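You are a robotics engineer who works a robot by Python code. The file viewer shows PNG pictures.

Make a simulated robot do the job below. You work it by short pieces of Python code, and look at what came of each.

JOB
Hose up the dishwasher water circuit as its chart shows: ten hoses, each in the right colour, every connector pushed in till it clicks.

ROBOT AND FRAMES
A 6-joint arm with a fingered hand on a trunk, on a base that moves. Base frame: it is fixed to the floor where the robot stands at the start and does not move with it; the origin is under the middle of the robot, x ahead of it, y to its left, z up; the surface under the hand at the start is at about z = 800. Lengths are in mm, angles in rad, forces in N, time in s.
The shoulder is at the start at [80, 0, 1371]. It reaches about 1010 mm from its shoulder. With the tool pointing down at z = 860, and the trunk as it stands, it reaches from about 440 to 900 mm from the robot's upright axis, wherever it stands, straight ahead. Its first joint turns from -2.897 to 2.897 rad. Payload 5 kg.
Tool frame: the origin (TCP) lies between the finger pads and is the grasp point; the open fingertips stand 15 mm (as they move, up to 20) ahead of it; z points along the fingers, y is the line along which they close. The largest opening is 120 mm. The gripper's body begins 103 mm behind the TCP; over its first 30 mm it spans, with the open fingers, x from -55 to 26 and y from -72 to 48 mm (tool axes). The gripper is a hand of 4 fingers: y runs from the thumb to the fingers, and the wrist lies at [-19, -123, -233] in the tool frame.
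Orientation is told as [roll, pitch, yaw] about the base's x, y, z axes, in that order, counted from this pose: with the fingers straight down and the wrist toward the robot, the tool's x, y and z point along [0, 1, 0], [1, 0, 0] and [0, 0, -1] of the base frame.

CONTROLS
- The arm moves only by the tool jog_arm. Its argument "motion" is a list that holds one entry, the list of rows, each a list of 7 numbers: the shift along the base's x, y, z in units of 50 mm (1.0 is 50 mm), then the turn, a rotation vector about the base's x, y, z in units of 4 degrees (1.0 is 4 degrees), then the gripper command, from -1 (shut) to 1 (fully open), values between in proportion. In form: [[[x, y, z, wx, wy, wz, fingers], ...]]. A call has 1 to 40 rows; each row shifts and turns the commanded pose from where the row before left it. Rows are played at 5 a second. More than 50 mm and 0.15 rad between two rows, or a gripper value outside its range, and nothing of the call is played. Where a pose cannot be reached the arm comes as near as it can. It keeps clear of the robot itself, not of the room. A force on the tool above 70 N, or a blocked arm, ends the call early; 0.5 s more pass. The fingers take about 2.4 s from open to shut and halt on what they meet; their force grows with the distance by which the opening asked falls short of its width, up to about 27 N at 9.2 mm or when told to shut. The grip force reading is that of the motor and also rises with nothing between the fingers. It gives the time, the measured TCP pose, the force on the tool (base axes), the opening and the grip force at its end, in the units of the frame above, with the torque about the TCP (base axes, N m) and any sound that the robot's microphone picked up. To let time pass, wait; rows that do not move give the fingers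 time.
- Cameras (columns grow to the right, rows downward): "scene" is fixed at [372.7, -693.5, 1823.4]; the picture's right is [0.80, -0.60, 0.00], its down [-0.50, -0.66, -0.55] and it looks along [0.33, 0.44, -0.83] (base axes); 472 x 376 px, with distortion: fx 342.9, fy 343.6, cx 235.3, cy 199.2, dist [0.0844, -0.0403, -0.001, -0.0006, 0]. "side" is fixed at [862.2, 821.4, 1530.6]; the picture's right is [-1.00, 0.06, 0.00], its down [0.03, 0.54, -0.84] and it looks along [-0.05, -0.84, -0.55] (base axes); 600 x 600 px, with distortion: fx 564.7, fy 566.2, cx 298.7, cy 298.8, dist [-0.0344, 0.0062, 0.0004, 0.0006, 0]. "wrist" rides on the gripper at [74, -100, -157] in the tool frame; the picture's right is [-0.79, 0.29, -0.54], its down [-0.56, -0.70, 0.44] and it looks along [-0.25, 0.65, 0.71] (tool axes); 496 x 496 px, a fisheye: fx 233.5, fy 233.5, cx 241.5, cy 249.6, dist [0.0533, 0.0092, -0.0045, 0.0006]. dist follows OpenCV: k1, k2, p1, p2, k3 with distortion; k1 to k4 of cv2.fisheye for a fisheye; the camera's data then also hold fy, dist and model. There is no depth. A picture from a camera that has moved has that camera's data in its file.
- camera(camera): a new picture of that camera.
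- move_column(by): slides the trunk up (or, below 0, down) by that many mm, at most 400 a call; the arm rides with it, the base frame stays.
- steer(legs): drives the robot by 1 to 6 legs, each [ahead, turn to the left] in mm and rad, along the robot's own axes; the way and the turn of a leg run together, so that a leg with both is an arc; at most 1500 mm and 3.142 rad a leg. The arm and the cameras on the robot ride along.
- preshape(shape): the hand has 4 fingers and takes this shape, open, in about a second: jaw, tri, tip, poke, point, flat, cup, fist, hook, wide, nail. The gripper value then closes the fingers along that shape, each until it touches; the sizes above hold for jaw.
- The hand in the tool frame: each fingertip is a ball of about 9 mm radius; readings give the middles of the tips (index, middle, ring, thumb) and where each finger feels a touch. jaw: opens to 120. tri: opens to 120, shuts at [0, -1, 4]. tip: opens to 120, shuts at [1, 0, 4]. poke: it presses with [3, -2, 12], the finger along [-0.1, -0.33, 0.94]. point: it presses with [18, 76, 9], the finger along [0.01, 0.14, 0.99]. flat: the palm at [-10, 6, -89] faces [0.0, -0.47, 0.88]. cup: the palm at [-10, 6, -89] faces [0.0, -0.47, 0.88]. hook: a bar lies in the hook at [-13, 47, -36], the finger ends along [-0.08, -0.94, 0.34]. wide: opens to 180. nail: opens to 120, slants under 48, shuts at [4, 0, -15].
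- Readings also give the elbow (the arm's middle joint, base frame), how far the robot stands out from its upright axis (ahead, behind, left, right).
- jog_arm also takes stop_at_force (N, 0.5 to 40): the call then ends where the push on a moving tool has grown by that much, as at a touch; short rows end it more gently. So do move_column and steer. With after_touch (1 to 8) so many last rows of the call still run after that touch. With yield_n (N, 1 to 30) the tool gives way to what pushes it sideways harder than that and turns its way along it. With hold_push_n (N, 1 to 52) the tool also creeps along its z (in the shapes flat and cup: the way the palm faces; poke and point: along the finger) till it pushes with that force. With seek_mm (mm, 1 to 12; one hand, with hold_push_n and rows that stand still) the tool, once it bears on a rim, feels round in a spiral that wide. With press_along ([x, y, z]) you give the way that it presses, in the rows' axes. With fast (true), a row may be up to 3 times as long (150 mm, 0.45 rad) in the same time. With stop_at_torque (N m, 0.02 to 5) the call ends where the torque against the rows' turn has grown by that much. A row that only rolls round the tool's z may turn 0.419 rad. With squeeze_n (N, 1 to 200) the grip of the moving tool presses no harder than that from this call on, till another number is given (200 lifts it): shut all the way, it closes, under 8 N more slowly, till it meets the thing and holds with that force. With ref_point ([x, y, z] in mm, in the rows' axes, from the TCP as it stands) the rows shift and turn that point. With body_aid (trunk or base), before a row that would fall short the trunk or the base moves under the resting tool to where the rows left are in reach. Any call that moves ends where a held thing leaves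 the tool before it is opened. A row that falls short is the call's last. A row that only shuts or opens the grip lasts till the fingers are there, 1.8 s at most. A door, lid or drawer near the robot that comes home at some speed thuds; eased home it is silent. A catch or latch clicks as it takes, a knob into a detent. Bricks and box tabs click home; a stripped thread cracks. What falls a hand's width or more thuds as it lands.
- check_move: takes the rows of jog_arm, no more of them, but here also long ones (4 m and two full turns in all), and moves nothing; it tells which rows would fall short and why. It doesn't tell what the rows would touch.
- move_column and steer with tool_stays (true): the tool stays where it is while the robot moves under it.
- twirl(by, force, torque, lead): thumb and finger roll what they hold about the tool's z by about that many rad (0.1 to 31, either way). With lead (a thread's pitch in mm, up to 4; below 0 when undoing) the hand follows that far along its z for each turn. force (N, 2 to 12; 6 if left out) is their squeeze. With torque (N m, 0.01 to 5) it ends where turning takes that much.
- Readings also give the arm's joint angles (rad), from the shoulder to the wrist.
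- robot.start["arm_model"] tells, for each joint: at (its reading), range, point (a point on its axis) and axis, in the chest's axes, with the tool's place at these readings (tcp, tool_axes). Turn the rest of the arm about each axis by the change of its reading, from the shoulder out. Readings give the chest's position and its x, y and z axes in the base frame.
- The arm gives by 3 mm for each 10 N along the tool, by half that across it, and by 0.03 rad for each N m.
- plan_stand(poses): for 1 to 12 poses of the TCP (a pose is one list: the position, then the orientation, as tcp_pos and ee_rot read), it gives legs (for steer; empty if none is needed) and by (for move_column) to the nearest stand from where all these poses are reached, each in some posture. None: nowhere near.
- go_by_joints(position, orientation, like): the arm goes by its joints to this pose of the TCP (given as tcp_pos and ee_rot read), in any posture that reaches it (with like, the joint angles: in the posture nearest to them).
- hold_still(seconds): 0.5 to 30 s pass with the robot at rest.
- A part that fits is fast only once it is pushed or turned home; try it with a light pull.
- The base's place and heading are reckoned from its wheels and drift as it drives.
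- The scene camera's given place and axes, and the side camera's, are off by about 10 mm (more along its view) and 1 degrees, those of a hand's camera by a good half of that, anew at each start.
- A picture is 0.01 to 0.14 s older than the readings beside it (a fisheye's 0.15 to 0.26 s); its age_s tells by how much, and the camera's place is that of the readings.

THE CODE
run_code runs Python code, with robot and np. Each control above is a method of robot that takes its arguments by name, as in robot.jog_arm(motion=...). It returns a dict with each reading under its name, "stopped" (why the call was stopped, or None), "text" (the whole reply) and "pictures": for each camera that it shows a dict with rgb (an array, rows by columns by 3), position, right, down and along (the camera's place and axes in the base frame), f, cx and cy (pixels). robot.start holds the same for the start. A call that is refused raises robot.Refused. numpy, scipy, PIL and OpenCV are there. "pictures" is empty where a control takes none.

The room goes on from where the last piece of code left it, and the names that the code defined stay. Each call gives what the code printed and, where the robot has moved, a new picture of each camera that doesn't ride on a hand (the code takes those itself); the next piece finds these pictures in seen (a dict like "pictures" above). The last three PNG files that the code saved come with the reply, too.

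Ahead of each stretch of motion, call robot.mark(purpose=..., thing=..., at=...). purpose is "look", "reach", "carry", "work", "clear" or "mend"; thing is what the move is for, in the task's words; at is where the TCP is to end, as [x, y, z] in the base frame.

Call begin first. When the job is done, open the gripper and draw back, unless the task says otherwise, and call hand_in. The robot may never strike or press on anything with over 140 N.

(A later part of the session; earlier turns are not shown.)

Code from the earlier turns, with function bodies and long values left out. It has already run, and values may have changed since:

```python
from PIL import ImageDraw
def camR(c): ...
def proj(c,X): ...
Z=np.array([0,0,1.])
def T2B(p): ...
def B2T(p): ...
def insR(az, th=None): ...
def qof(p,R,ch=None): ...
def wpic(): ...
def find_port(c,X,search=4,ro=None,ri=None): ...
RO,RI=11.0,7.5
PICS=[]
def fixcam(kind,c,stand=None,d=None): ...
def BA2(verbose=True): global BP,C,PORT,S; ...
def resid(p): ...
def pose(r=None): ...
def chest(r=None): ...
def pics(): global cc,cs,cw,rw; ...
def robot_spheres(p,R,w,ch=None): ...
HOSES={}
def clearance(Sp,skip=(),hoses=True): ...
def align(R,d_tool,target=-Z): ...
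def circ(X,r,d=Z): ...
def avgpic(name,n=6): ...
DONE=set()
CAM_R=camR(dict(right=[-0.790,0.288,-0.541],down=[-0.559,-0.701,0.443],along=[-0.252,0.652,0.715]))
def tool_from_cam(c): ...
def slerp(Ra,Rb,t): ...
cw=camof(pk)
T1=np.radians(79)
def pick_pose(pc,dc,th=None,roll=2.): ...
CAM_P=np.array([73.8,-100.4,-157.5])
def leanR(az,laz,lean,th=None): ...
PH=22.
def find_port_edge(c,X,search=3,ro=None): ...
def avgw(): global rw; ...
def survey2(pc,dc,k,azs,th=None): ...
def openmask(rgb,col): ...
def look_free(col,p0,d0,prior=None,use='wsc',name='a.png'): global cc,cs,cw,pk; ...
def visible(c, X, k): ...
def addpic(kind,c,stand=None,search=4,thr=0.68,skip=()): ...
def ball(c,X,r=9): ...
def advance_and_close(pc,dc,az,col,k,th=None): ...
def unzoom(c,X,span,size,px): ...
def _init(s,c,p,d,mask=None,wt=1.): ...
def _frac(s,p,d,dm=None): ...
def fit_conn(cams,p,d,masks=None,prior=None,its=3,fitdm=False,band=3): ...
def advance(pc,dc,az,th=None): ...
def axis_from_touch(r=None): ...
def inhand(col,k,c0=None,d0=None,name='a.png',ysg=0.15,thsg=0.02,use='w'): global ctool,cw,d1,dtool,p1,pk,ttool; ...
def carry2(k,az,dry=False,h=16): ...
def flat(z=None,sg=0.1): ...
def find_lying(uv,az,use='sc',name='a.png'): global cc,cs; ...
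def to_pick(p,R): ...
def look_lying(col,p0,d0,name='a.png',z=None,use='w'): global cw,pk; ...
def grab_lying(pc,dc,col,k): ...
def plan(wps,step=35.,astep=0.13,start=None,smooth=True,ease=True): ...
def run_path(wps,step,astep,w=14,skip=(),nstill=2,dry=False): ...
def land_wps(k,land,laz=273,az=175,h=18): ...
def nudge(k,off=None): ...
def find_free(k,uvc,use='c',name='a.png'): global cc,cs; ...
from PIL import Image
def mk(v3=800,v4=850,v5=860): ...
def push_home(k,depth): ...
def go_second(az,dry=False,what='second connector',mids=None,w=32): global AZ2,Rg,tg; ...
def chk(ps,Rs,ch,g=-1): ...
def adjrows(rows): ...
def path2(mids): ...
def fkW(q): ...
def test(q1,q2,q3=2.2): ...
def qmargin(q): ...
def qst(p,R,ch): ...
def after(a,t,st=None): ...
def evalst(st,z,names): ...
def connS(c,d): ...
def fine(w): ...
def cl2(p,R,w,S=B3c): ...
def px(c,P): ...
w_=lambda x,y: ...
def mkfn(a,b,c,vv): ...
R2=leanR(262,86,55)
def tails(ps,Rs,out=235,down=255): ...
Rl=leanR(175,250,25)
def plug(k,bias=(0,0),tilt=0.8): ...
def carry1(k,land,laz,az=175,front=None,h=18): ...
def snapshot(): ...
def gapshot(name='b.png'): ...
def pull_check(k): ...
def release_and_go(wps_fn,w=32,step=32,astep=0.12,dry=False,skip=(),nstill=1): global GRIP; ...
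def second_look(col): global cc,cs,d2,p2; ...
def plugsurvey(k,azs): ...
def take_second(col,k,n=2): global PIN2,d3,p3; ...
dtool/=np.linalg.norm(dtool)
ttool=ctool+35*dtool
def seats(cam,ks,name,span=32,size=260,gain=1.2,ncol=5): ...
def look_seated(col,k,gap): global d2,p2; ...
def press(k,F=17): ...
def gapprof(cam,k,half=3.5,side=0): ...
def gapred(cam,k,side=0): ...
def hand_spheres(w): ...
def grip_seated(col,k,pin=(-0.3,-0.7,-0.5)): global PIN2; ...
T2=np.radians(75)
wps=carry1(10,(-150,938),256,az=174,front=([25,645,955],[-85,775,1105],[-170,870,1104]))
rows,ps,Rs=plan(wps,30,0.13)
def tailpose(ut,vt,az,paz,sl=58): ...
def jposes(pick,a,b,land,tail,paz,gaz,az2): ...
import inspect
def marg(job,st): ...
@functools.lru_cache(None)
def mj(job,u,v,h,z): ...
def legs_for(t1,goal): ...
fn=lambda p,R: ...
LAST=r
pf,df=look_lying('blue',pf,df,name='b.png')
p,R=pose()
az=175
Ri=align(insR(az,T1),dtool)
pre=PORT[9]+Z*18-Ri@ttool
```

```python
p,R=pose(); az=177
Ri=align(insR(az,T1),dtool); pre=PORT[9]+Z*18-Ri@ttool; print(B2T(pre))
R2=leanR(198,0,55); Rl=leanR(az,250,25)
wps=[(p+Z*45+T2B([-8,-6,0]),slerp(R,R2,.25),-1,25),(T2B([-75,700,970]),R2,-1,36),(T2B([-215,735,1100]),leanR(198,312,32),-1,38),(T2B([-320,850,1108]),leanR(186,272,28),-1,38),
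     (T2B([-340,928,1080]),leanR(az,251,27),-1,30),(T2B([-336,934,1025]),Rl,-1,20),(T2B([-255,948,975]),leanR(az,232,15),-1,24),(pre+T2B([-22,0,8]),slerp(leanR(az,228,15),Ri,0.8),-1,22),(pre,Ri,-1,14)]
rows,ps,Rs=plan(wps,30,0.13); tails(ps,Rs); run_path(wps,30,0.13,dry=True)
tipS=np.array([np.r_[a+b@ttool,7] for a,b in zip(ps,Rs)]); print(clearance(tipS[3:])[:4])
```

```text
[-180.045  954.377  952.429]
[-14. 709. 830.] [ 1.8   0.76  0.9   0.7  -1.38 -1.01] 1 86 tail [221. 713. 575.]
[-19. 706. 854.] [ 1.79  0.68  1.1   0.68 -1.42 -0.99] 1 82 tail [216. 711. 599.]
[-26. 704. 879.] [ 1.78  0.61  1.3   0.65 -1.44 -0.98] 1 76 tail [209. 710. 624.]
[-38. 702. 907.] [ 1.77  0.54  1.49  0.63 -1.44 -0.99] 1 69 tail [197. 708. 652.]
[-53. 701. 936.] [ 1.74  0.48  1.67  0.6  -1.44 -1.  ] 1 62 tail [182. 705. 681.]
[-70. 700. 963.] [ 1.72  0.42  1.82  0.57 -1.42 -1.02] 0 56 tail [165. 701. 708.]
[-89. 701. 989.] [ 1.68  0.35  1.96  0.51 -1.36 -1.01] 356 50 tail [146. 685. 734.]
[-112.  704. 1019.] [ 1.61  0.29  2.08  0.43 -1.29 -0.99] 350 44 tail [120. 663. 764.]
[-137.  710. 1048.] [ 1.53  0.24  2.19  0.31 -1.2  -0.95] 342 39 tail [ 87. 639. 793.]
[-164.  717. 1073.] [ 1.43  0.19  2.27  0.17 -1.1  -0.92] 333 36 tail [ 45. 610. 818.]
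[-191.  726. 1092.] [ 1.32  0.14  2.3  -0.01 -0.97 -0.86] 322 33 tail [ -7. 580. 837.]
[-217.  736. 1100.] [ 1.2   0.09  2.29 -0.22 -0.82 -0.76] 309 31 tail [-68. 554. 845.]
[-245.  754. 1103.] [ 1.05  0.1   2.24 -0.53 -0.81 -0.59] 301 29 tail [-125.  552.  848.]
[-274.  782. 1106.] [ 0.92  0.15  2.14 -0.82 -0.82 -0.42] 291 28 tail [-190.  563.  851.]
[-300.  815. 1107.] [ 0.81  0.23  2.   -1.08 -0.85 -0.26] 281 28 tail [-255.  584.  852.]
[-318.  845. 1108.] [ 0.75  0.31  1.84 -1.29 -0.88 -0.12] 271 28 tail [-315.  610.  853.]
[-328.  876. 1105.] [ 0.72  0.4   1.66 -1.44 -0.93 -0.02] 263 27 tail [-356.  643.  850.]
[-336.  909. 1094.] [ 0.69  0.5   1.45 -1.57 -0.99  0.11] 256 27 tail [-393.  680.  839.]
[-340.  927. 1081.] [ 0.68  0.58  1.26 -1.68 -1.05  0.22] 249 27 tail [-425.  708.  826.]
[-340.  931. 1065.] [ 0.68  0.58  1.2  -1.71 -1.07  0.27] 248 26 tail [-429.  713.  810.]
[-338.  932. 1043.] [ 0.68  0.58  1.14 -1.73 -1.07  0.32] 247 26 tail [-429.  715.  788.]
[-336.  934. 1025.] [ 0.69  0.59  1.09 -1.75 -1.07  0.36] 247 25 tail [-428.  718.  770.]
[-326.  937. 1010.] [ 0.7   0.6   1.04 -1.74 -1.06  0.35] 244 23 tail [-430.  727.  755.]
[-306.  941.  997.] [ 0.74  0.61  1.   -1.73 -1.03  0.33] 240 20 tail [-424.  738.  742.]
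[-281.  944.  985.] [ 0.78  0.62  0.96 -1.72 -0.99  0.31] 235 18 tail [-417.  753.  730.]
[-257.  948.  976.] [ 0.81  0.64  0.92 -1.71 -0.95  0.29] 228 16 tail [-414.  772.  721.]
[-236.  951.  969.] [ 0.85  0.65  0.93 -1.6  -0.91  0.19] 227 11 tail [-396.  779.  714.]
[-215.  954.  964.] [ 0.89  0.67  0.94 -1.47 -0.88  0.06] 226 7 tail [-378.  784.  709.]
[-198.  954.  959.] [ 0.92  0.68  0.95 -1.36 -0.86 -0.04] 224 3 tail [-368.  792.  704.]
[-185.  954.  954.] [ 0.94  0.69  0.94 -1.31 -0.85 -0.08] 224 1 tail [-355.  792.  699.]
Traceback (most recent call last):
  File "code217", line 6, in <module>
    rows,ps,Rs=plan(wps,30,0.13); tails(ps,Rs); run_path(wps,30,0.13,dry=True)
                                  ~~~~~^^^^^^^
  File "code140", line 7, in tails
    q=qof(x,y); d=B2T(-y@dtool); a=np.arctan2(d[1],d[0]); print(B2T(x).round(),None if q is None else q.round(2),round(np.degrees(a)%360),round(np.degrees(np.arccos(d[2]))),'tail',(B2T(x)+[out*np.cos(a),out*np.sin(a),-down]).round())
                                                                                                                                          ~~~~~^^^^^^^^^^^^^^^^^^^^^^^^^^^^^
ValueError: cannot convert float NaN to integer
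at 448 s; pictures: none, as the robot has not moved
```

```python
def tails(ps,Rs,out=235,down=255):
    for x,y in zip(ps,Rs):
        q=qof(x,y); d=B2T(-y@dtool); a=np.arctan2(d[1],d[0]); print(B2T(x).round(),None if q is None else q.round(2),round(np.degrees(a)%360),round(np.degrees(np.arccos(min(1,d[2])))),'tail',(B2T(x)+[out*np.cos(a),out*np.sin(a),-down]).round())
Rl=leanR(az,259,25)
wps=[(p+Z*45+T2B([-8,-6,0]),slerp(R,R2,.25),-1,25),(T2B([-75,700,975]),R2,-1,36),(T2B([-160,715,1092]),leanR(198,342,37),-1,38),(T2B([-250,760,1112]),leanR(194,302,30),-1,38),(T2B([-318,855,1110]),leanR(186,276,28),-1,38),
     (T2B([-333,930,1080]),leanR(az,260,27),-1,30),(T2B([-330,936,1025]),Rl,-1,20),(T2B([-255,950,975]),leanR(az,238,16),-1,24),(pre+T2B([-22,0,8]),slerp(leanR(az,230,15),Ri,0.8),-1,22),(pre,Ri,-1,14)]
rows,ps,Rs=plan(wps,30,0.13); tails(ps,Rs); run_path(wps,30,0.13,dry=True)
tipS=np.array([np.r_[a+b@ttool,7] for a,b in zip(ps,Rs)]); print(clearance(tipS[3:])[:4])
```

```text
[-14. 709. 830.] [ 1.8   0.76  0.9   0.7  -1.38 -1.01] 1 86 tail [221. 713. 575.]
[-19. 706. 854.] [ 1.79  0.68  1.1   0.68 -1.42 -0.99] 1 82 tail [216. 711. 599.]
[-26. 704. 880.] [ 1.78  0.61  1.3   0.65 -1.44 -0.98] 1 76 tail [209. 710. 625.]
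[-38. 702. 908.] [ 1.77  0.54  1.5   0.63 -1.44 -0.99] 1 69 tail [197. 708. 653.]
[-54. 701. 938.] [ 1.74  0.48  1.67  0.6  -1.44 -1.  ] 1 62 tail [181. 705. 683.]
[-71. 700. 967.] [ 1.71  0.42  1.82  0.57 -1.42 -1.02] 0 55 tail [164. 701. 712.]
[-88. 701. 999.] [ 1.68  0.38  1.96  0.51 -1.4  -1.  ] 357 50 tail [146. 690. 744.]
[-109.  704. 1035.] [ 1.62  0.35  2.08  0.43 -1.39 -0.97] 353 45 tail [125. 676. 780.]
[-131.  708. 1067.] [ 1.56  0.33  2.19  0.34 -1.37 -0.94] 348 41 tail [ 99. 661. 812.]
[-155.  714. 1089.] [ 1.47  0.29  2.27  0.23 -1.31 -0.93] 343 37 tail [ 69. 643. 834.]
[-181.  722. 1100.] [ 1.36  0.23  2.31  0.06 -1.19 -0.89] 332 33 tail [ 27. 613. 845.]
[-211.  736. 1107.] [ 1.21  0.17  2.32 -0.17 -1.04 -0.8 ] 320 30 tail [-33. 583. 852.]
[-240.  753. 1112.] [ 1.07  0.14  2.27 -0.45 -0.89 -0.65] 305 29 tail [-105.  561.  857.]
[-266.  775. 1112.] [ 0.95  0.15  2.18 -0.73 -0.85 -0.48] 295 29 tail [-168.  561.  857.]
[-291.  805. 1111.] [ 0.84  0.22  2.06 -0.97 -0.87 -0.33] 286 28 tail [-225.  580.  856.]
[-311.  839. 1111.] [ 0.77  0.3   1.9  -1.18 -0.89 -0.2 ] 278 28 tail [-279.  606.  856.]
[-322.  869. 1108.] [ 0.74  0.38  1.74 -1.33 -0.92 -0.08] 271 28 tail [-319.  634.  853.]
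[-329.  902. 1099.] [ 0.71  0.48  1.54 -1.46 -0.97  0.05] 265 27 tail [-349.  668.  844.]
[-333.  927. 1085.] [ 0.7   0.56  1.34 -1.58 -1.03  0.18] 259 27 tail [-377.  696.  830.]
[-333.  932. 1070.] [ 0.69  0.58  1.25 -1.62 -1.05  0.24] 257 26 tail [-386.  703.  815.]
[-332.  934. 1049.] [ 0.7   0.58  1.2  -1.65 -1.05  0.29] 256 26 tail [-387.  705.  794.]
[-330.  935. 1029.] [ 0.7   0.58  1.15 -1.67 -1.05  0.34] 256 25 tail [-387.  707.  774.]
[-324.  938. 1013.] [ 0.71  0.59  1.09 -1.68 -1.05  0.34] 253 23 tail [-393.  714.  758.]
[-305.  942.  999.] [ 0.74  0.6   1.03 -1.69 -1.02  0.34] 248 21 tail [-394.  725.  744.]
[-281.  946.  986.] [ 0.78  0.62  0.97 -1.7  -0.99  0.34] 242 19 tail [-391.  739.  731.]
[-258.  950.  976.] [ 0.81  0.64  0.91 -1.71 -0.95  0.33] 235 17 tail [-394.  758.  721.]
[-237.  952.  969.] [ 0.85  0.65  0.93 -1.61 -0.91  0.22] 233 12 tail [-379.  765.  714.]
[-215.  954.  964.] [ 0.89  0.67  0.94 -1.47 -0.88  0.07] 231 7 tail [-363.  771.  709.]
[-198.  954.  959.] [ 0.92  0.68  0.95 -1.36 -0.86 -0.04] 226 3 tail [-362.  787.  704.]
[-185.  954.  954.] [ 0.94  0.69  0.94 -1.31 -0.85 -0.08] 226 1 tail [-349.  787.  699.]
[-180.  954.  952.] [ 0.95  0.7   0.93 -1.29 -0.84 -0.1 ] 243 0 tail [-288.  746.  697.]
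31 rows; qmin [ 0.69  0.14  0.9  -1.71 -1.44 -1.02] qmax [ 1.8   0.76  2.32  0.7  -0.84  0.34] max dq 0.28
[(14.9, 'table', 'sph10', 'row0'), (17.6, 'blk12', 'sph55', 'row0'), (21.7, 'board', 'sph10', 'row0'), (23.9, 'blk4', 'sph52', 'row25')]
every row is in reach 33
[(11.0, 'port9', 27), (33.0, 'blk9', 27), (43.3, 'a10', 27), (46.1, 'port10', 27)]
at 448 s; pictures: scene, side
```

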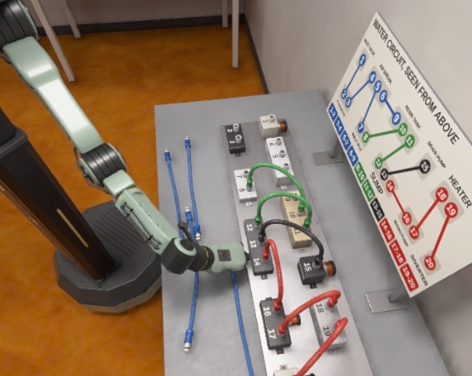

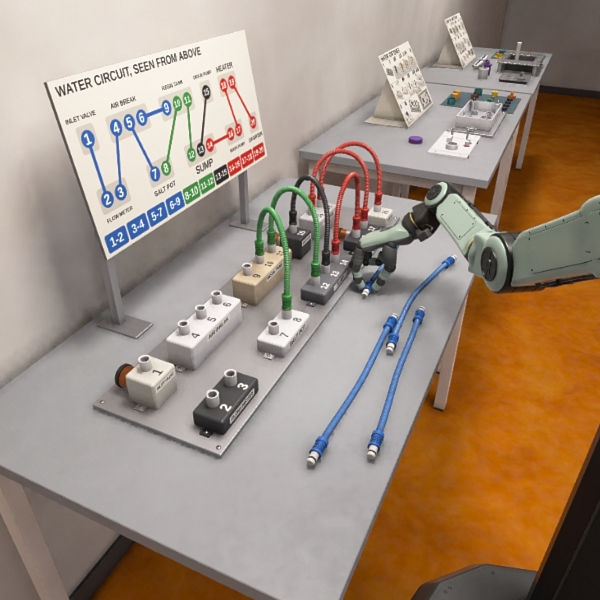

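```python
robot.mark(purpose='carry',thing='blue hose connector to port 9',at=(pre-Z*38).tolist())
r=run_path(wps,30,0.13)
inhand('blue',9)
```

```text
31 rows; qmin [ 0.69  0.14  0.9  -1.71 -1.44 -1.02] qmax [ 1.8   0.76  2.32  0.7  -0.84  0.34] max dq 0.28
[(14.9, 'table', 'sph10', 'row0'), (17.6, 'blk12', 'sph55', 'row0'), (21.7, 'board', 'sph10', 'row0'), (23.9, 'blk4', 'sph52', 'row25')]
every row is in reach 33
t 454.6 tcp(T) [-178.4  953.2  953.4] F(T) [ 0.1  0.6 -0.3] M(T) [ 0.03 -0.04  0.  ] w 11.8 gf 26.8 tips [11.0, 13.0, 5.7] [0.4, -16.8, 3.4] stopped None
   | mean force: [-0.13, -0.03, -0.5]
   | touch: [[10.9, 7.8, 6.0], [-11.8, 8.7, 4.2], -, [0.4, -10.9, 5.5]]
   | joints allow a turn about the tool's z of: [0.524, -1.047]
   err(T) [ 1.7 -1.2  1. ]
ports seen [] touch axis [-0.  -1.9  7. ] in tool [ 4.8 -2.1  8.1] [ 0.972 -0.009  0.237] theta 76.3 tip-port [ 3.5 -0.8 18.8] d [ 0.027 -0.011 -1.   ] vis-read [0.1 1.1 0.1]
at 455 s; pictures: scene, side, a.png
```

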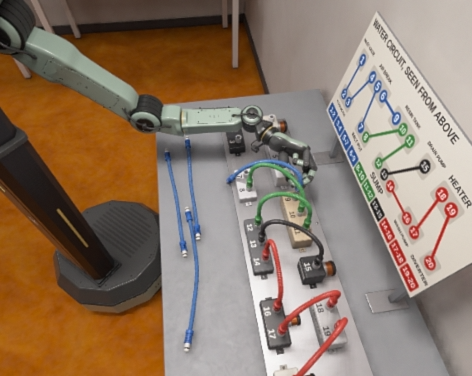

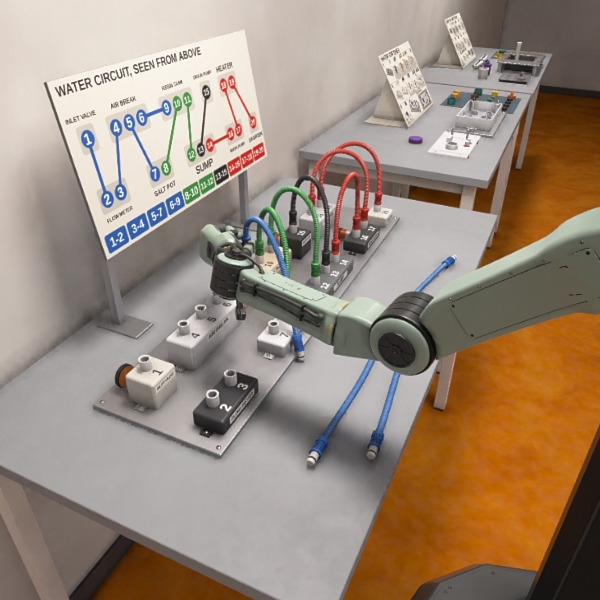

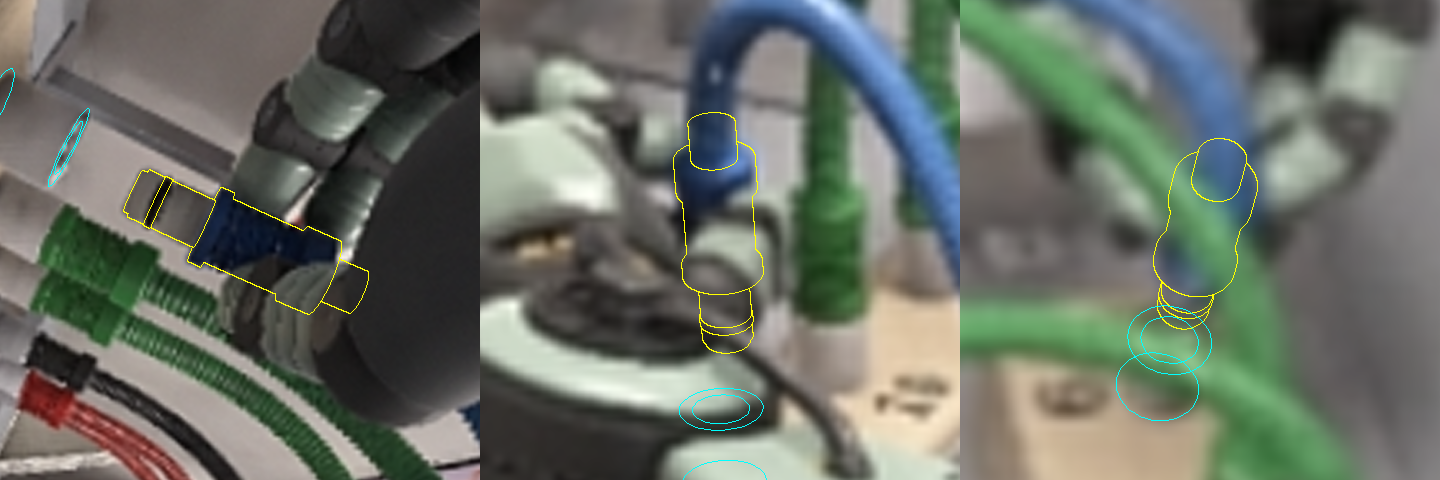

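```python
a=avgpic('wrist',4); ca=fixcam('wrist',a); uv=proj(ca,PORT[9])[0]; print(uv, find_port_edge(ca,PORT[9]))
x0,y0=int(uv[0]-30),int(uv[1]-25); s=14
im=np.clip((a['rgb'][y0:y0+60,x0:x0+80].astype(float)-40)*1.9,0,255).astype(np.uint8)
I=Image.fromarray(im).resize((80*s,60*s),Image.BICUBIC); D_=ImageDraw.Draw(I)
for Cc in (circ(PORT[9],RO),circ(PORT[9]-Z*PH,RO)):
    for q in (proj(ca,Cc)-[x0,y0]+0.5)*s: D_.ellipse([q[0]-1.5,q[1]-1.5,q[0]+1.5,q[1]+1.5],fill=(0,255,255))
I.save('b.png'); Image.fromarray(np.clip(a['rgb'],0,255).astype(np.uint8)).resize((992,992),Image.BICUBIC).save('c.png')
```

```text
[171.206 273.815] (array([171.206, 275.765]), np.float64(1.4422393900873962))
at 455 s; pictures: b.png, c.png
```

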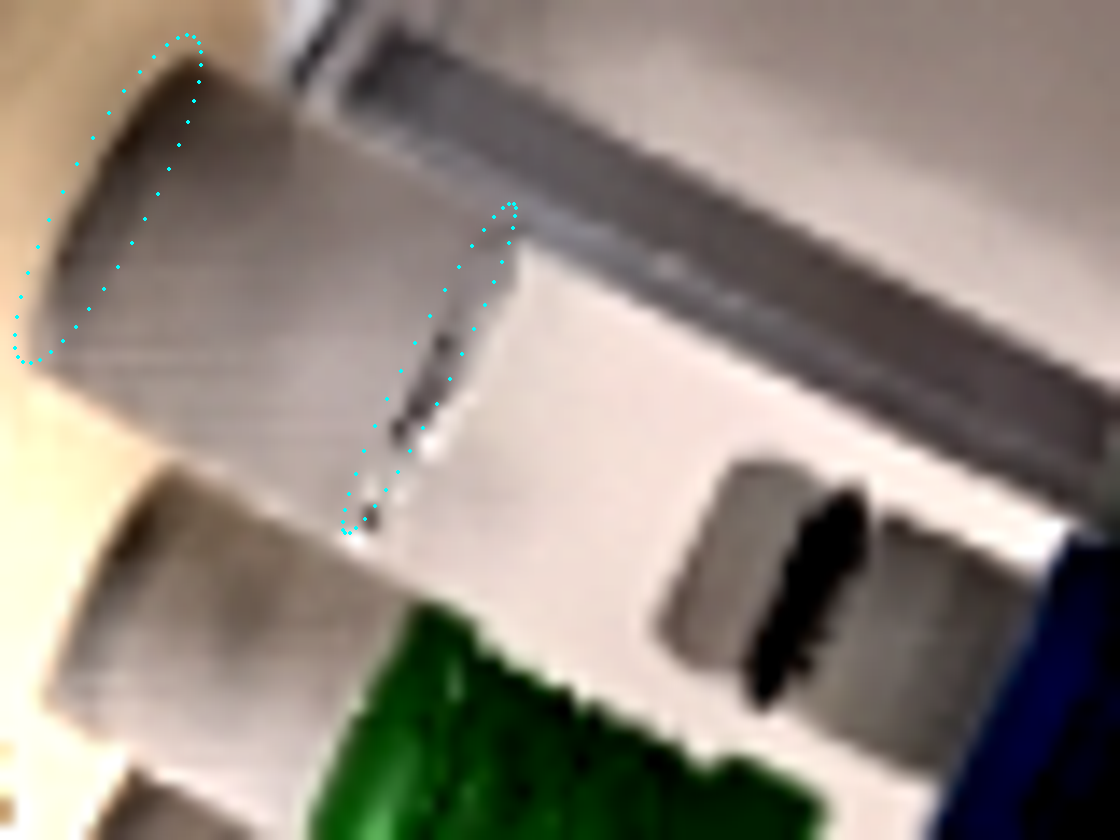

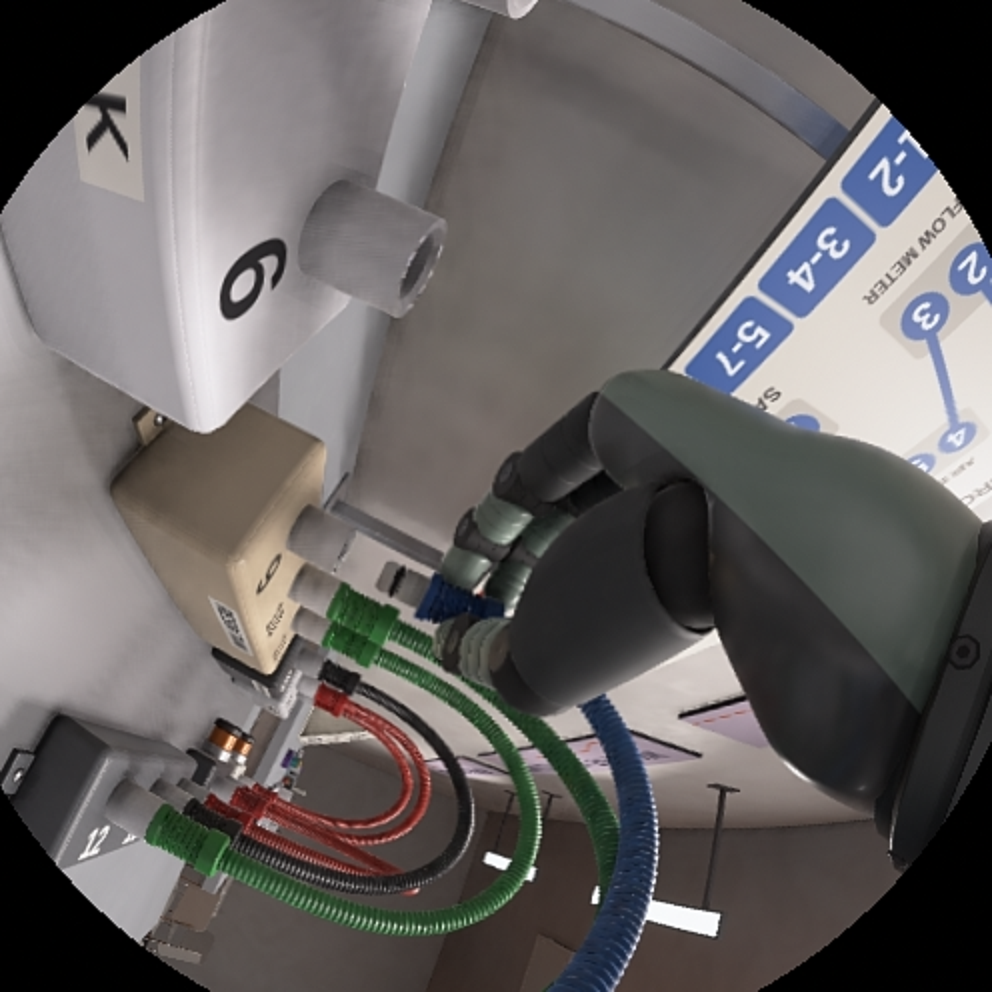

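```python
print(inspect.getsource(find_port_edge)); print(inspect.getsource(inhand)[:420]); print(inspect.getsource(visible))
print(proj(ca,PORT[6])[0], find_port(ca,PORT[6],8), find_port_edge(ca,PORT[6]))
def zoomport(ca,ks,name='b.png',s=10,h=40):
    out=[]
    for k in ks:
        uv=proj(ca,PORT[k])[0]; x0,y0=max(0,int(uv[0]-h)),max(0,int(uv[1]-h))
        im=np.clip((ca['rgb'][y0:y0+2*h,x0:x0+2*h].astype(float)-30)*1.7,0,255).astype(np.uint8)
        I=Image.fromarray(im).resize((2*h*s,2*h*s),Image.BICUBIC); D_=ImageDraw.Draw(I)
        for Cc in (circ(PORT[k],RO),circ(PORT[k]-Z*PH,RO)):
            for q in (proj(ca,Cc)-[x0,y0]+0.5)*s: D_.ellipse([q[0]-1.2,q[1]-1.2,q[0]+1.2,q[1]+1.2],fill=(0,255,255))
        out.append(np.array(I))
    Image.fromarray(np.concatenate(out,1)).save(name)
zoomport(ca,[6,9])
```

```text
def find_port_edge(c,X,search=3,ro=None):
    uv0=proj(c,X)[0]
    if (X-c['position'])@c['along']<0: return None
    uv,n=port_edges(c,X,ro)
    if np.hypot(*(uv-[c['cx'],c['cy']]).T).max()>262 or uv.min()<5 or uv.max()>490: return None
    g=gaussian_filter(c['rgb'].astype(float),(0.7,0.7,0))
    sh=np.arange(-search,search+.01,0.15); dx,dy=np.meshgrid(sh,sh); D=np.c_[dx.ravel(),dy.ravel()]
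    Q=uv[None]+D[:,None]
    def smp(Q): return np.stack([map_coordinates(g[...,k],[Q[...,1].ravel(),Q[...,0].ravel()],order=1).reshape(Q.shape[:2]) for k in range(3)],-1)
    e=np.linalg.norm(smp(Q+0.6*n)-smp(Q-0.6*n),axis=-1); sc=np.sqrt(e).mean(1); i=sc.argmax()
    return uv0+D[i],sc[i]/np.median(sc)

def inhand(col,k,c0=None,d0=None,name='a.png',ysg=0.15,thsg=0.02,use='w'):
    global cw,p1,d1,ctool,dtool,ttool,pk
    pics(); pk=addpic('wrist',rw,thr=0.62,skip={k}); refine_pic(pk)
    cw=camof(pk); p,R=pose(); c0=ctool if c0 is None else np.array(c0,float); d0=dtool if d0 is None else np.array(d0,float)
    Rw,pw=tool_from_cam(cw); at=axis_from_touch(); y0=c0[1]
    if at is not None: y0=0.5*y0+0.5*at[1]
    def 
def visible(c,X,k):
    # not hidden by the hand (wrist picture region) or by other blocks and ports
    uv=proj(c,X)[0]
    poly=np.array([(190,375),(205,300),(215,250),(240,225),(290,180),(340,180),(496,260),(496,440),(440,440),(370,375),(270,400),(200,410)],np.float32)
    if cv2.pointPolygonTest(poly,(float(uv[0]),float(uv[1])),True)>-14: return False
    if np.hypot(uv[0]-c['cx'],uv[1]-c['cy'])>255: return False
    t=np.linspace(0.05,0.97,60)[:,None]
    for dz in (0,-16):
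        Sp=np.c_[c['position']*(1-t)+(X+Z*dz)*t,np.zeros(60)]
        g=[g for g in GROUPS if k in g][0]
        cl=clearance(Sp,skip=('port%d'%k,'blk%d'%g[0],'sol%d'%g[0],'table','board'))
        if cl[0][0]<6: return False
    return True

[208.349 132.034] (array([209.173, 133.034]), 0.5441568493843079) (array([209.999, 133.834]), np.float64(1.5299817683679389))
at 455 s; pictures: b.png
```

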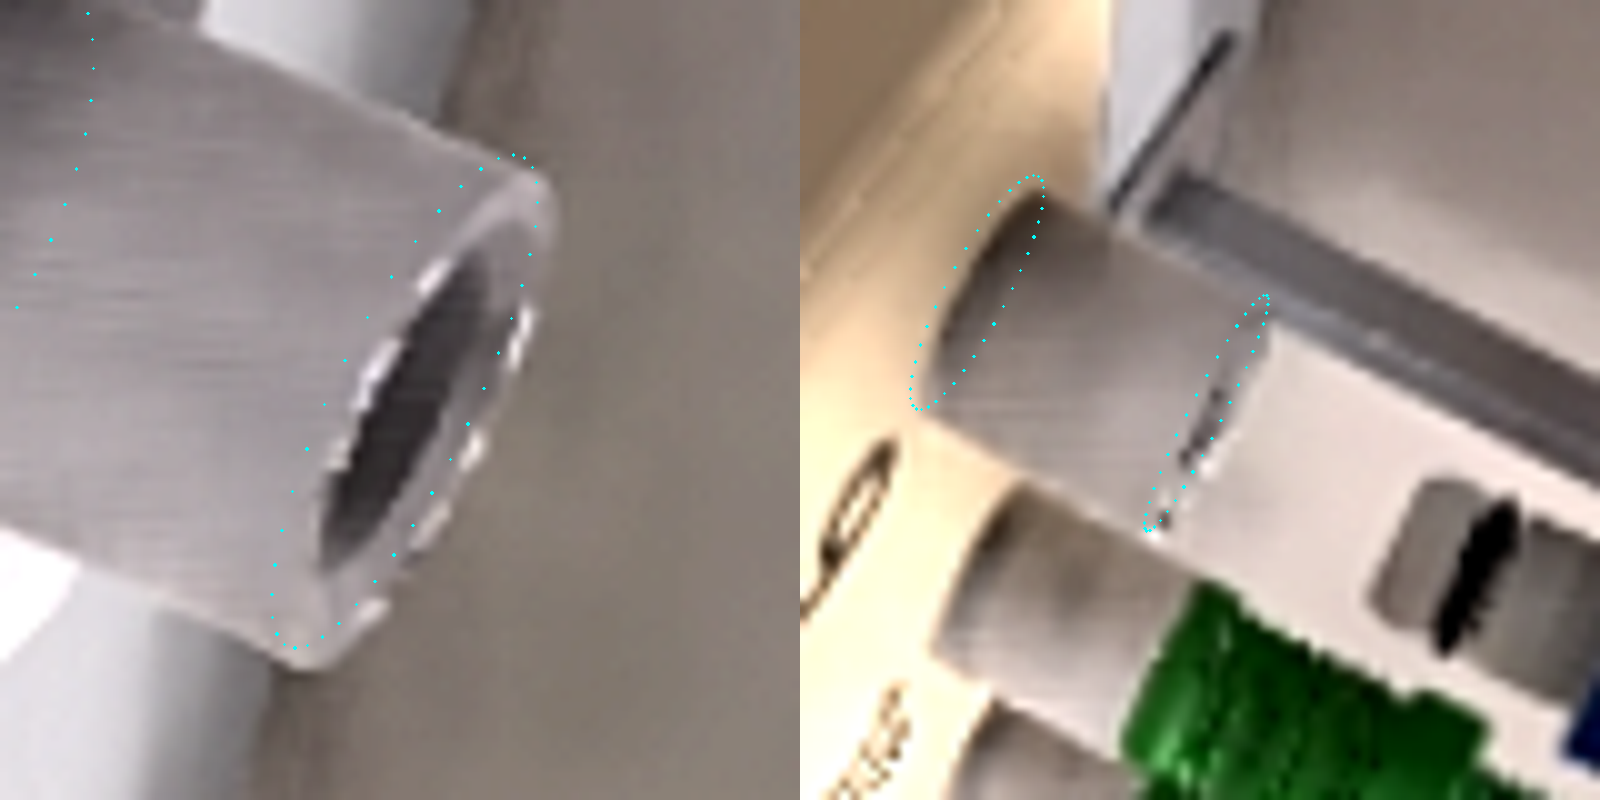

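```python
_addpic0=addpic; MAN={}
def addpic(kind,c,stand=None,search=4,thr=0.68,skip=()):
    p_=_addpic0(kind,c,stand,search,thr,skip); ca=fixcam(kind,c,stand)
    for k in PORT:   # close ports seen edge-on, slightly laxer
        if k in DONE or k in p_['obs'] or k in MAN: continue
        v=PORT[k]-ca['position']; dist=np.linalg.norm(v)
        if dist<260 and -v[2]/dist<0.5 and visible(ca,PORT[k],k):
            f=find_port_edge(ca,PORT[k])
            if f and f[1]>1.38 and np.abs(f[0]-proj(ca,PORT[k])[0]).max()<2.9: p_['obs'][k]=f[0]
    p_['obs'].update({k:np.array(v,float) for k,v in MAN.items()}); return p_
PICS.pop(); MAN={6:(210.3,133.9),9:(171.6,275.3)}
pics(); pk=addpic('wrist',rw); BA2(); print(resid(pk)); PICS.pop()
inhand('blue',9); MAN={}; zoomport(cw,[6,9])
```

```text
rms 0.51 wrist [ 4.887 -2.184  4.602 -0.005  0.    -0.003] +- [0.284 0.366 0.37  0.001 0.001 0.001] 
board [  -2.063  764.356 -294.312  865.526   27.894  140.02     1.   ] [-103.343  812.489  865.526] +- [1.019 0.949 0.272] 
stands [array([0., 0., 0.]), array([-1.01 ,  0.507, -0.001]), array([ 3.371,  1.344, -0.007]), array([ 2.696,  2.846, -0.011]), array([ 1.442,  2.911, -0.01 ]), array([ 2.159,  6.929, -0.014])] 
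d [[ 0.065  0.054 -0.52  -0.001  0.001 -0.002]
 [-0.056 -0.67  -0.045 -0.001  0.001 -0.002]
 [-0.087  0.347  0.23   0.001 -0.     0.001]
 [-1.044 -0.395  0.093 -0.001 -0.001  0.001]]
{6: array([0.087, 0.01 ]), 9: array([-0.128,  0.017])}
ports seen [6, 9] touch axis [-0.  -1.9  7. ] in tool [ 4.9 -2.3  7.8] [ 0.972 -0.007  0.233] theta 76.5 tip-port [ 2.9 -0.  18. ] d [ 0.025 -0.009 -1.   ] vis-read [ 0.2  1.3 -0.6]
at 455 s; pictures: a.png, b.png
```

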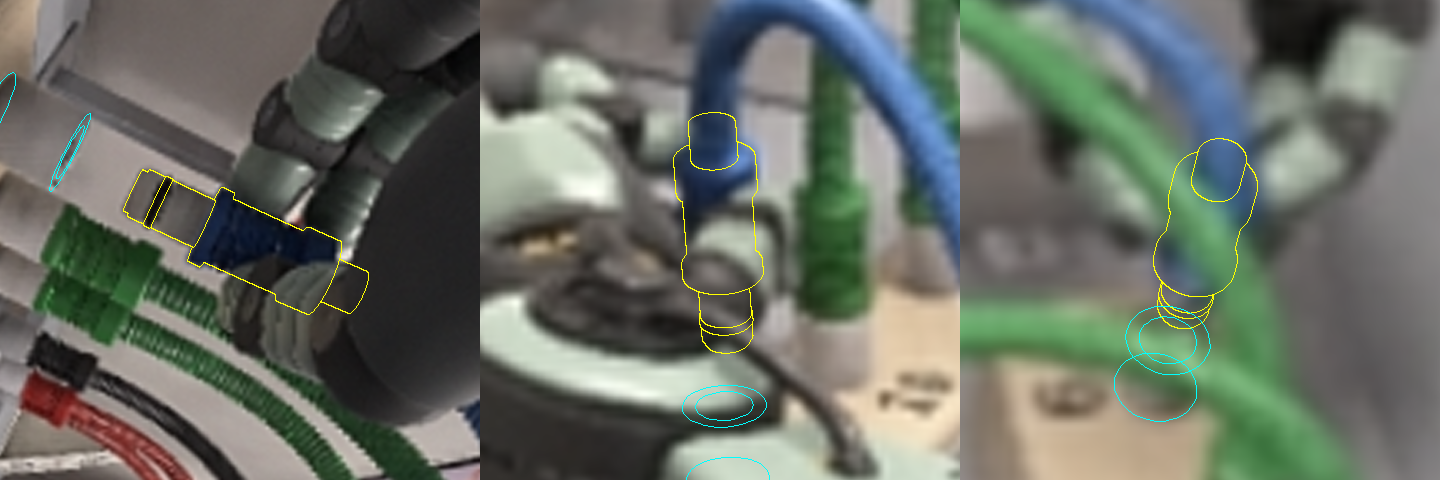

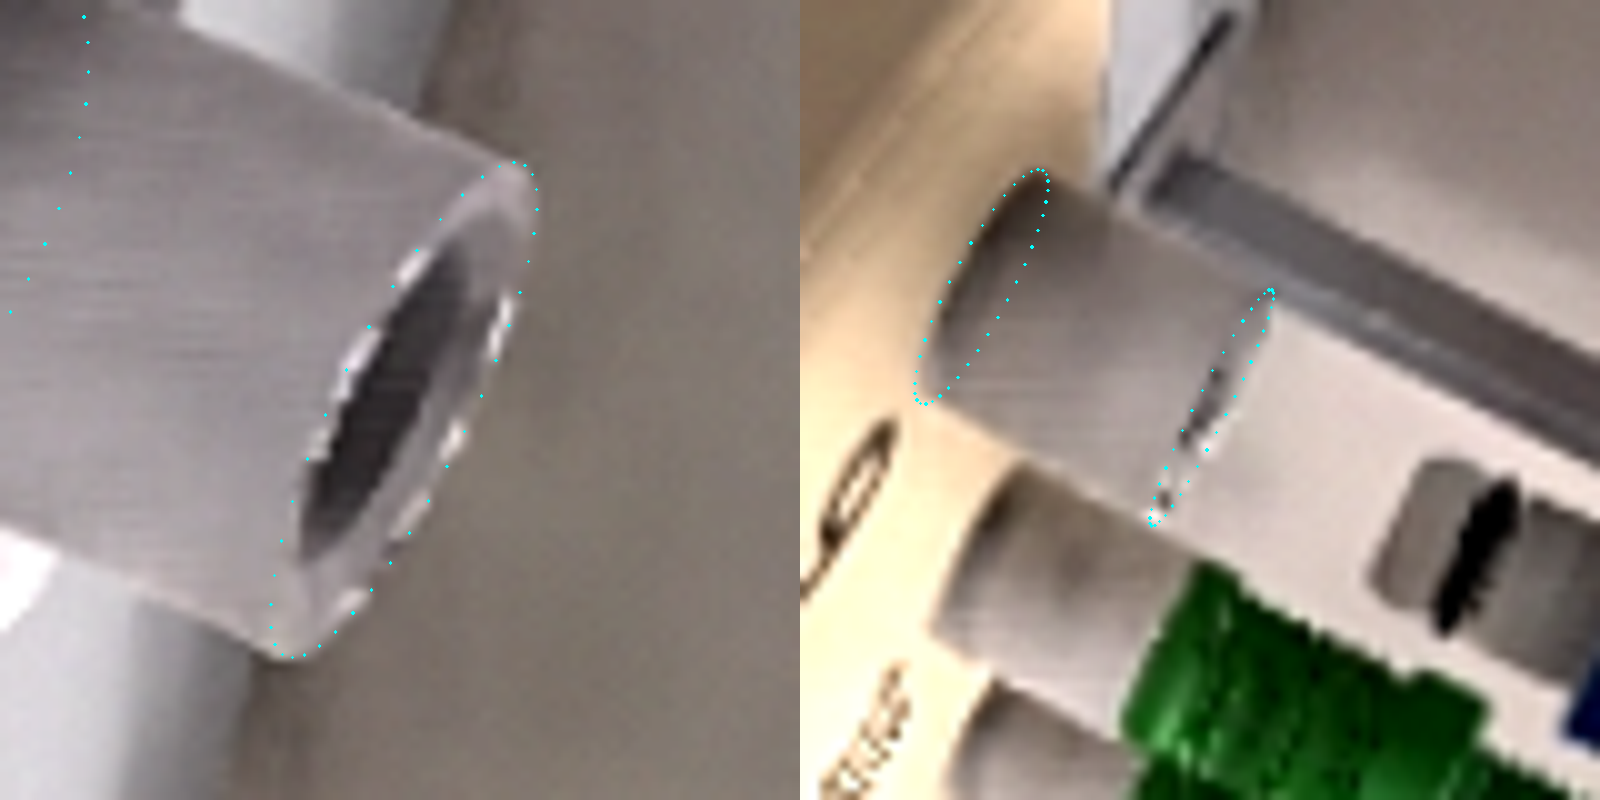

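```python
rr=robot.camera(camera='wrist'); print([k for k in rr]); print(rr['text'][:300]); print(LAST['tcp_pos'])
Rw0,pw0=tool_from_cam(fixcam('wrist',rr['pictures']['wrist'])); print(B2T(pw0-pose()[0]))
```

```text
['stopped', 'text', 'taken', 'pictures']
taken
[926.7, -289.6, 953.4]
[0.103 1.104 0.293]
at 455 s; pictures: none, as the robot has not moved
```

```python
def sync():
    c=wpic(); Rw_=camR(c).T@np.array(CAM_R); pw_=np.array(c['position'])-Rw_@CAM_P
    d_=pw_-np.array(LAST['tcp_pos']); 
    if np.linalg.norm(d_)<6: LAST['tcp_pos']=pw_.tolist()
    print('sync',d_.round(1))
sync()
ok=plug(9)
```

```text
sync [ 0.9 -0.6  0.3]
t 455.8 tcp(T) [-181.3  953.4  940.7] F(T) [-0.1  0.5  0.2] M(T) [ 0.04  0.03 -0.02] w 11.8 gf 27.1 tips [11.0, 13.0, 5.7] [0.4, -16.8, 3.4] stopped None
   | touch: [[10.7, 8.0, 5.5], [-12.9, 9.0, 4.2], -, [0.2, -10.8, 5.7]]
   | joints allow a turn about the tool's z of: [0.524, -1.047]
above rim [-0.6 -1.3  4.8]
t 457.2 tcp(T) [-181.2  956.   924.7] F(T) [0.2 0.  3.2] M(T) [ 0.01 -0.03 -0.01] w 10.2 gf 27.0 tips [11.3, 13.2, 4.2] [-0.5, -18.4, 2.7] stopped None
   | touch: [[11.8, 6.1, 5.7], [-11.6, 9.0, 5.4], -, [-0.9, -11.1, 5.0]]
   | joints allow a turn about the tool's z of: [0.524, -1.047]
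tip [ -0.3   1.4 -11.2]
t 458.9 tcp(T) [-183.2  957.1  912.9] F(T) [ 0.2  0.3 13.4] M(T) [ 0.08 -0.1   0.03] w 10.1 gf 26.9 tips [11.1, 10.3, 5.2] [-2.6, -17.4, 3.2] stopped None
   | touch: [[10.7, 5.4, 6.5], [-13.0, 9.1, 4.9], -, [-2.8, -12.4, 5.2]]
   | joints allow a turn about the tool's z of: [0.349, -0.873]
   | heard: snap
push moved [ -1.9   1.1 -11.8]
t 459.7 tcp(T) [-182.2  956.3  915.7] F(T) [0.2 1.1 2.3] M(T) [ 0.06 -0.03  0.03] w 10.1 gf 27.0 tips [12.1, 12.1, 5.1] [-0.3, -17.9, 2.5] stopped None
   | touch: [[10.5, 6.8, 6.4], [-11.4, 10.0, 3.9], -, [-0.8, -12.3, 5.5]]
   | joints allow a turn about the tool's z of: [0.349, -1.047]
pull rose 2.8 F -2.3
t 460.3 tcp(T) [-182.   956.2  916.2] F(T) [ 0.4  1.  -2.6] M(T) [0.08 0.03 0.01] w 10.1 gf 27.0 tips [12.1, 12.1, 5.1] [0.2, -18.5, 4.9] stopped None
   | touch: [[10.4, 6.2, 7.6], [-12.2, 8.8, 4.1], -, [-0.6, -11.5, 4.6]]
   | joints allow a turn about the tool's z of: [0.349, -1.047]
pull rose 3.3 F 2.6
t 460.8 tcp(T) [-181.4  956.8  916.2] F(T) [-0.8  0.4 -5.9] M(T) [ 0.02 -0.02  0.03] w 10.0 gf 26.6 tips [12.1, 12.1, 5.1] [0.8, -18.3, 3.9] stopped None
   | touch: [[10.3, 6.0, 7.3], [-11.9, 8.9, 3.3], -, [0.3, -12.1, 6.1]]
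   | joints allow a turn about the tool's z of: [0.349, -1.047]
pull rose 3.3 F 5.9
t 461.3 tcp(T) [-181.4  956.6  916. ] F(T) [ 0.1  1.3 -1.3] M(T) [ 0.06  0.03 -0.02] w 10.0 gf 26.6 tips [12.1, 12.1, 5.1] [0.8, -18.3, 3.9] stopped None
   | touch: [[10.9, 6.0, 6.5], [-11.5, 9.1, 4.4], -, [-0.9, -12.5, 6.8]]
   | joints allow a turn about the tool's z of: [0.349, -1.047]
HELD
at 461 s; pictures: scene, side, b.png
```

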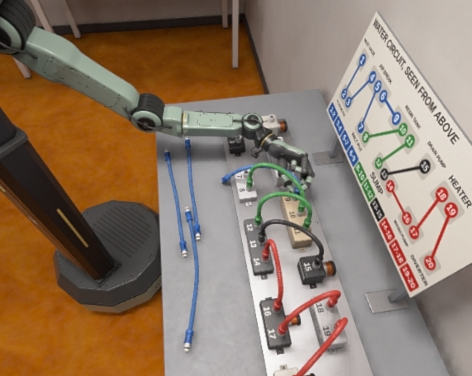

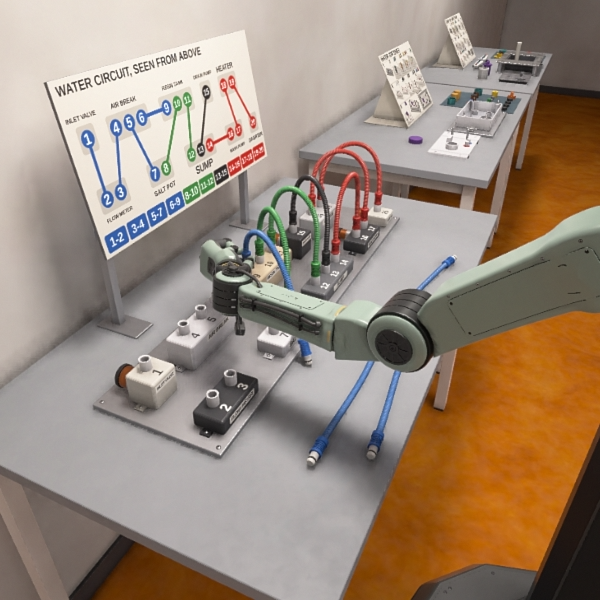

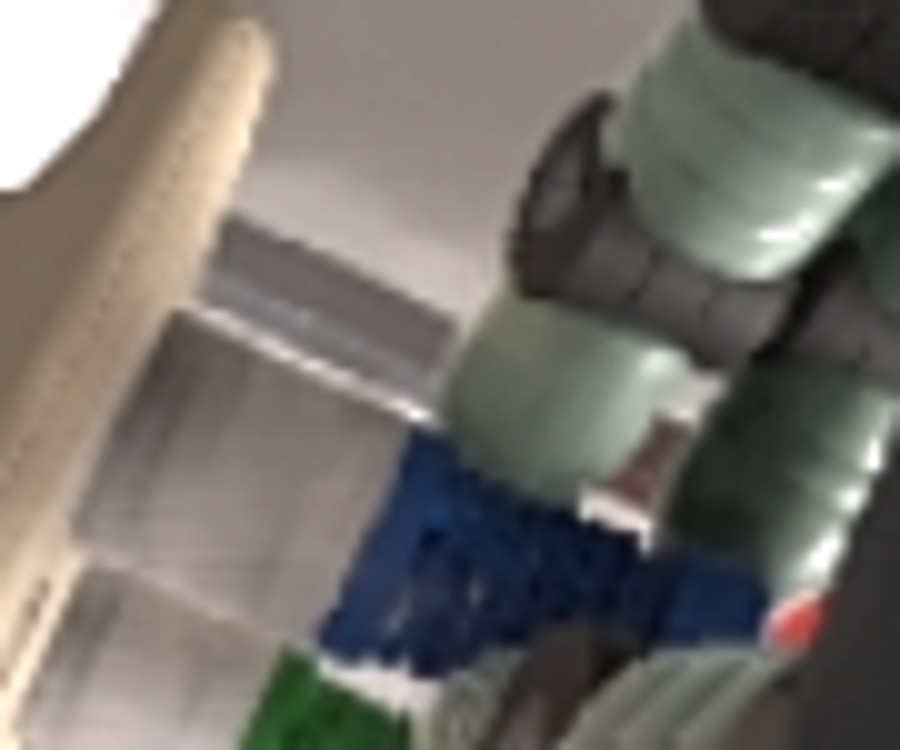

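```python
p2,d2=find_free(9,(226,180),use='cs',name='c.png')
survey2(p2,d2,6,[205,212,219,226,233,240])
```

```text
guess [-312.  741.  833.] 253 63.0
free end [-318.9  738.9  833.7] [-0.218 -0.4   -0.89 ] 63.0
205 grasp [(-12.5, 'blk7', 55), (-0.8, 'board', 0)] [ 1.   0.   1.9 -0.2 -1.1 -1.1] | plug [(9.0, 'port5', 5), (18.1, 'port4', 45)] [ 0.9  0.4  1.4 -0.8 -0.5 -0.7]
212 grasp [(-12.1, 'blk7', 55), (0.3, 'board', 0)] [ 1.1  0.   2.  -0.  -1.1 -1.3] | plug [(6.3, 'port5', 5), (20.1, 'blk4', 0)] [ 0.9  0.4  1.4 -0.4 -0.5 -1. ]
219 grasp [(-9.6, 'blk7', 55), (1.5, 'board', 0)] [ 1.1  0.   2.   0.2 -1.1 -1.4] | plug [(4.4, 'port5', 58), (20.0, 'blk4', 0)] [ 1.   0.3  1.5 -0.  -0.4 -1.4]
226 grasp [(-6.9, 'blk7', 10), (2.7, 'board', 0)] [ 1.2  0.   2.   0.4 -1.1 -1.6] | plug [(3.4, 'port5', 58), (20.0, 'blk4', 0)] [ 1.1  0.3  1.5  0.4 -0.5 -1.8]
233 grasp [(-5.6, 'blk7', 10), (4.1, 'board', 0)] [ 1.3  0.   1.9  0.6 -1.2 -1.8] | plug [(3.0, 'port5', 56), (20.0, 'blk4', 0)] [ 1.1  0.3  1.5  0.7 -0.5 -2.1]
240 grasp [(-3.9, 'blk7', 10), (5.7, 'board', 0)] [ 1.4  0.   1.9  0.7 -1.2 -1.9] | plug [(1.8, 'port5', 56), (20.0, 'blk4', 0)] [ 1.2  0.4  1.4  0.9 -0.7 -2.3]
at 461 s; pictures: c.png
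```

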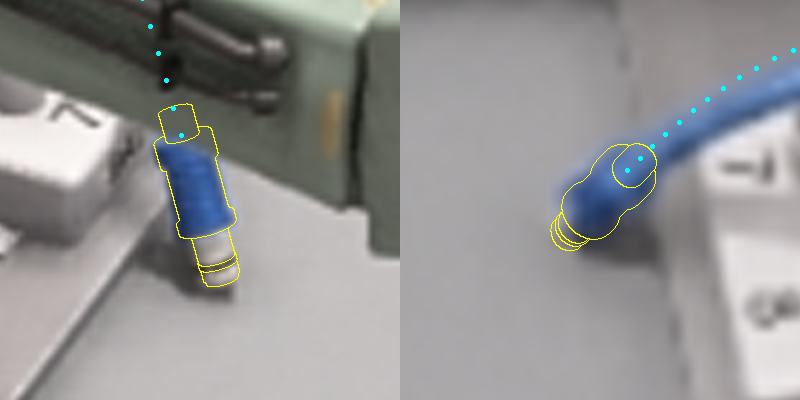

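```python
survey2(p2,d2,6,[246,252,258,264,270,276])
for az in (170,178,186,194,202):
    R_=insR(az,T2); s_=PORT[6]-Z*22.5-R_@(np.array([4.2,0,2])+35*np.array([np.sin(T2),0,np.cos(T2)])); q=qof(s_,R_)
    print(az,clearance(robot_spheres(s_,R_,14),skip=('port6','cur'))[:4],clearance(robot_spheres(s_+Z*3,R_,32),skip=('port6','cur'))[:1],None if q is None else q.round(2))
```

```text
246 grasp [(-2.2, 'blk7', 10), (7.3, 'board', 0)] [ 1.4  0.1  1.8  0.9 -1.3 -2. ] | plug [(1.5, 'port5', 56), (14.6, 'a10', 49)] [ 1.2  0.4  1.4  1.  -0.8 -2.5]
252 grasp [(-0.3, 'blk7', 10), (9.1, 'board', 0)] [ 1.5  0.1  1.8  1.  -1.4 -2.1] | plug [(-0.3, 'a10', 49), (1.4, 'port5', 56)] [ 1.3  0.4  1.3  1.2 -0.9 -2.6]
258 grasp [(1.9, 'blk7', 10), (11.0, 'board', 0)] [ 1.5  0.2  1.7  1.1 -1.5 -2.2] | plug [(-14.9, 'a10', 49), (1.6, 'port5', 56)] [ 1.3  0.5  1.2  1.2 -1.  -2.7]
264 grasp [(4.3, 'blk7', 10), (11.5, 'cur', 10)] [ 1.5  0.2  1.6  1.1 -1.5 -2.3] | plug [(-28.0, 'a10', 49), (2.0, 'port5', 56)] [ 1.3  0.5  1.1  1.3 -1.1 -2.8]
270 grasp [(6.9, 'blk7', 10), (11.5, 'cur', 10)] [ 1.6  0.3  1.5  1.2 -1.6 -2.3] | plug [(-37.5, 'a10', 49), (3.2, 'port5', 56)] [ 1.4  0.6  1.   1.3 -1.2 -2.9]
276 grasp [(9.7, 'blk7', 10), (10.9, 'board', 20)] [ 1.6  0.3  1.4  1.3 -1.7 -2.4] | plug [(-28.6, 'a10', 49), (5.6, 'port5', 56)] [ 1.4  0.7  0.8  1.4 -1.3 -3. ]
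170 [(15.3, 'blk1', 52), (17.8, 'blk4', 0), (19.6, 'port4', 46), (23.0, 'port5', 25)] [(16.0, 'blk1', 52)] [ 0.74  0.8   0.65 -1.4  -1.13  0.2 ]
178 [(14.4, 'port3', 52), (17.1, 'port4', 46), (17.8, 'blk4', 0), (20.3, 'port5', 5)] [(15.7, 'port3', 52)] [ 0.76  0.66  0.92 -1.32 -1.    0.02]
186 [(-4.4, 'port3', 52), (14.7, 'port5', 5), (16.0, 'blk2', 52), (16.0, 'port4', 45)] [(-1.6, 'port3', 52)] [ 0.78  0.55  1.11 -1.22 -0.86 -0.14]
194 [(5.8, 'port3', 52), (9.6, 'port5', 5), (14.9, 'port4', 45), (16.0, 'blk2', 52)] [(7.5, 'port3', 52)] [ 0.82  0.47  1.24 -1.07 -0.72 -0.31]
202 [(5.5, 'port5', 5), (15.0, 'port4', 45), (17.8, 'blk4', 0), (20.8, 'blk2', 52)] [(10.0, 'port5', 5)] [ 0.87  0.41  1.34 -0.87 -0.59 -0.54]
at 461 s; pictures: none, as the robot has not moved
```

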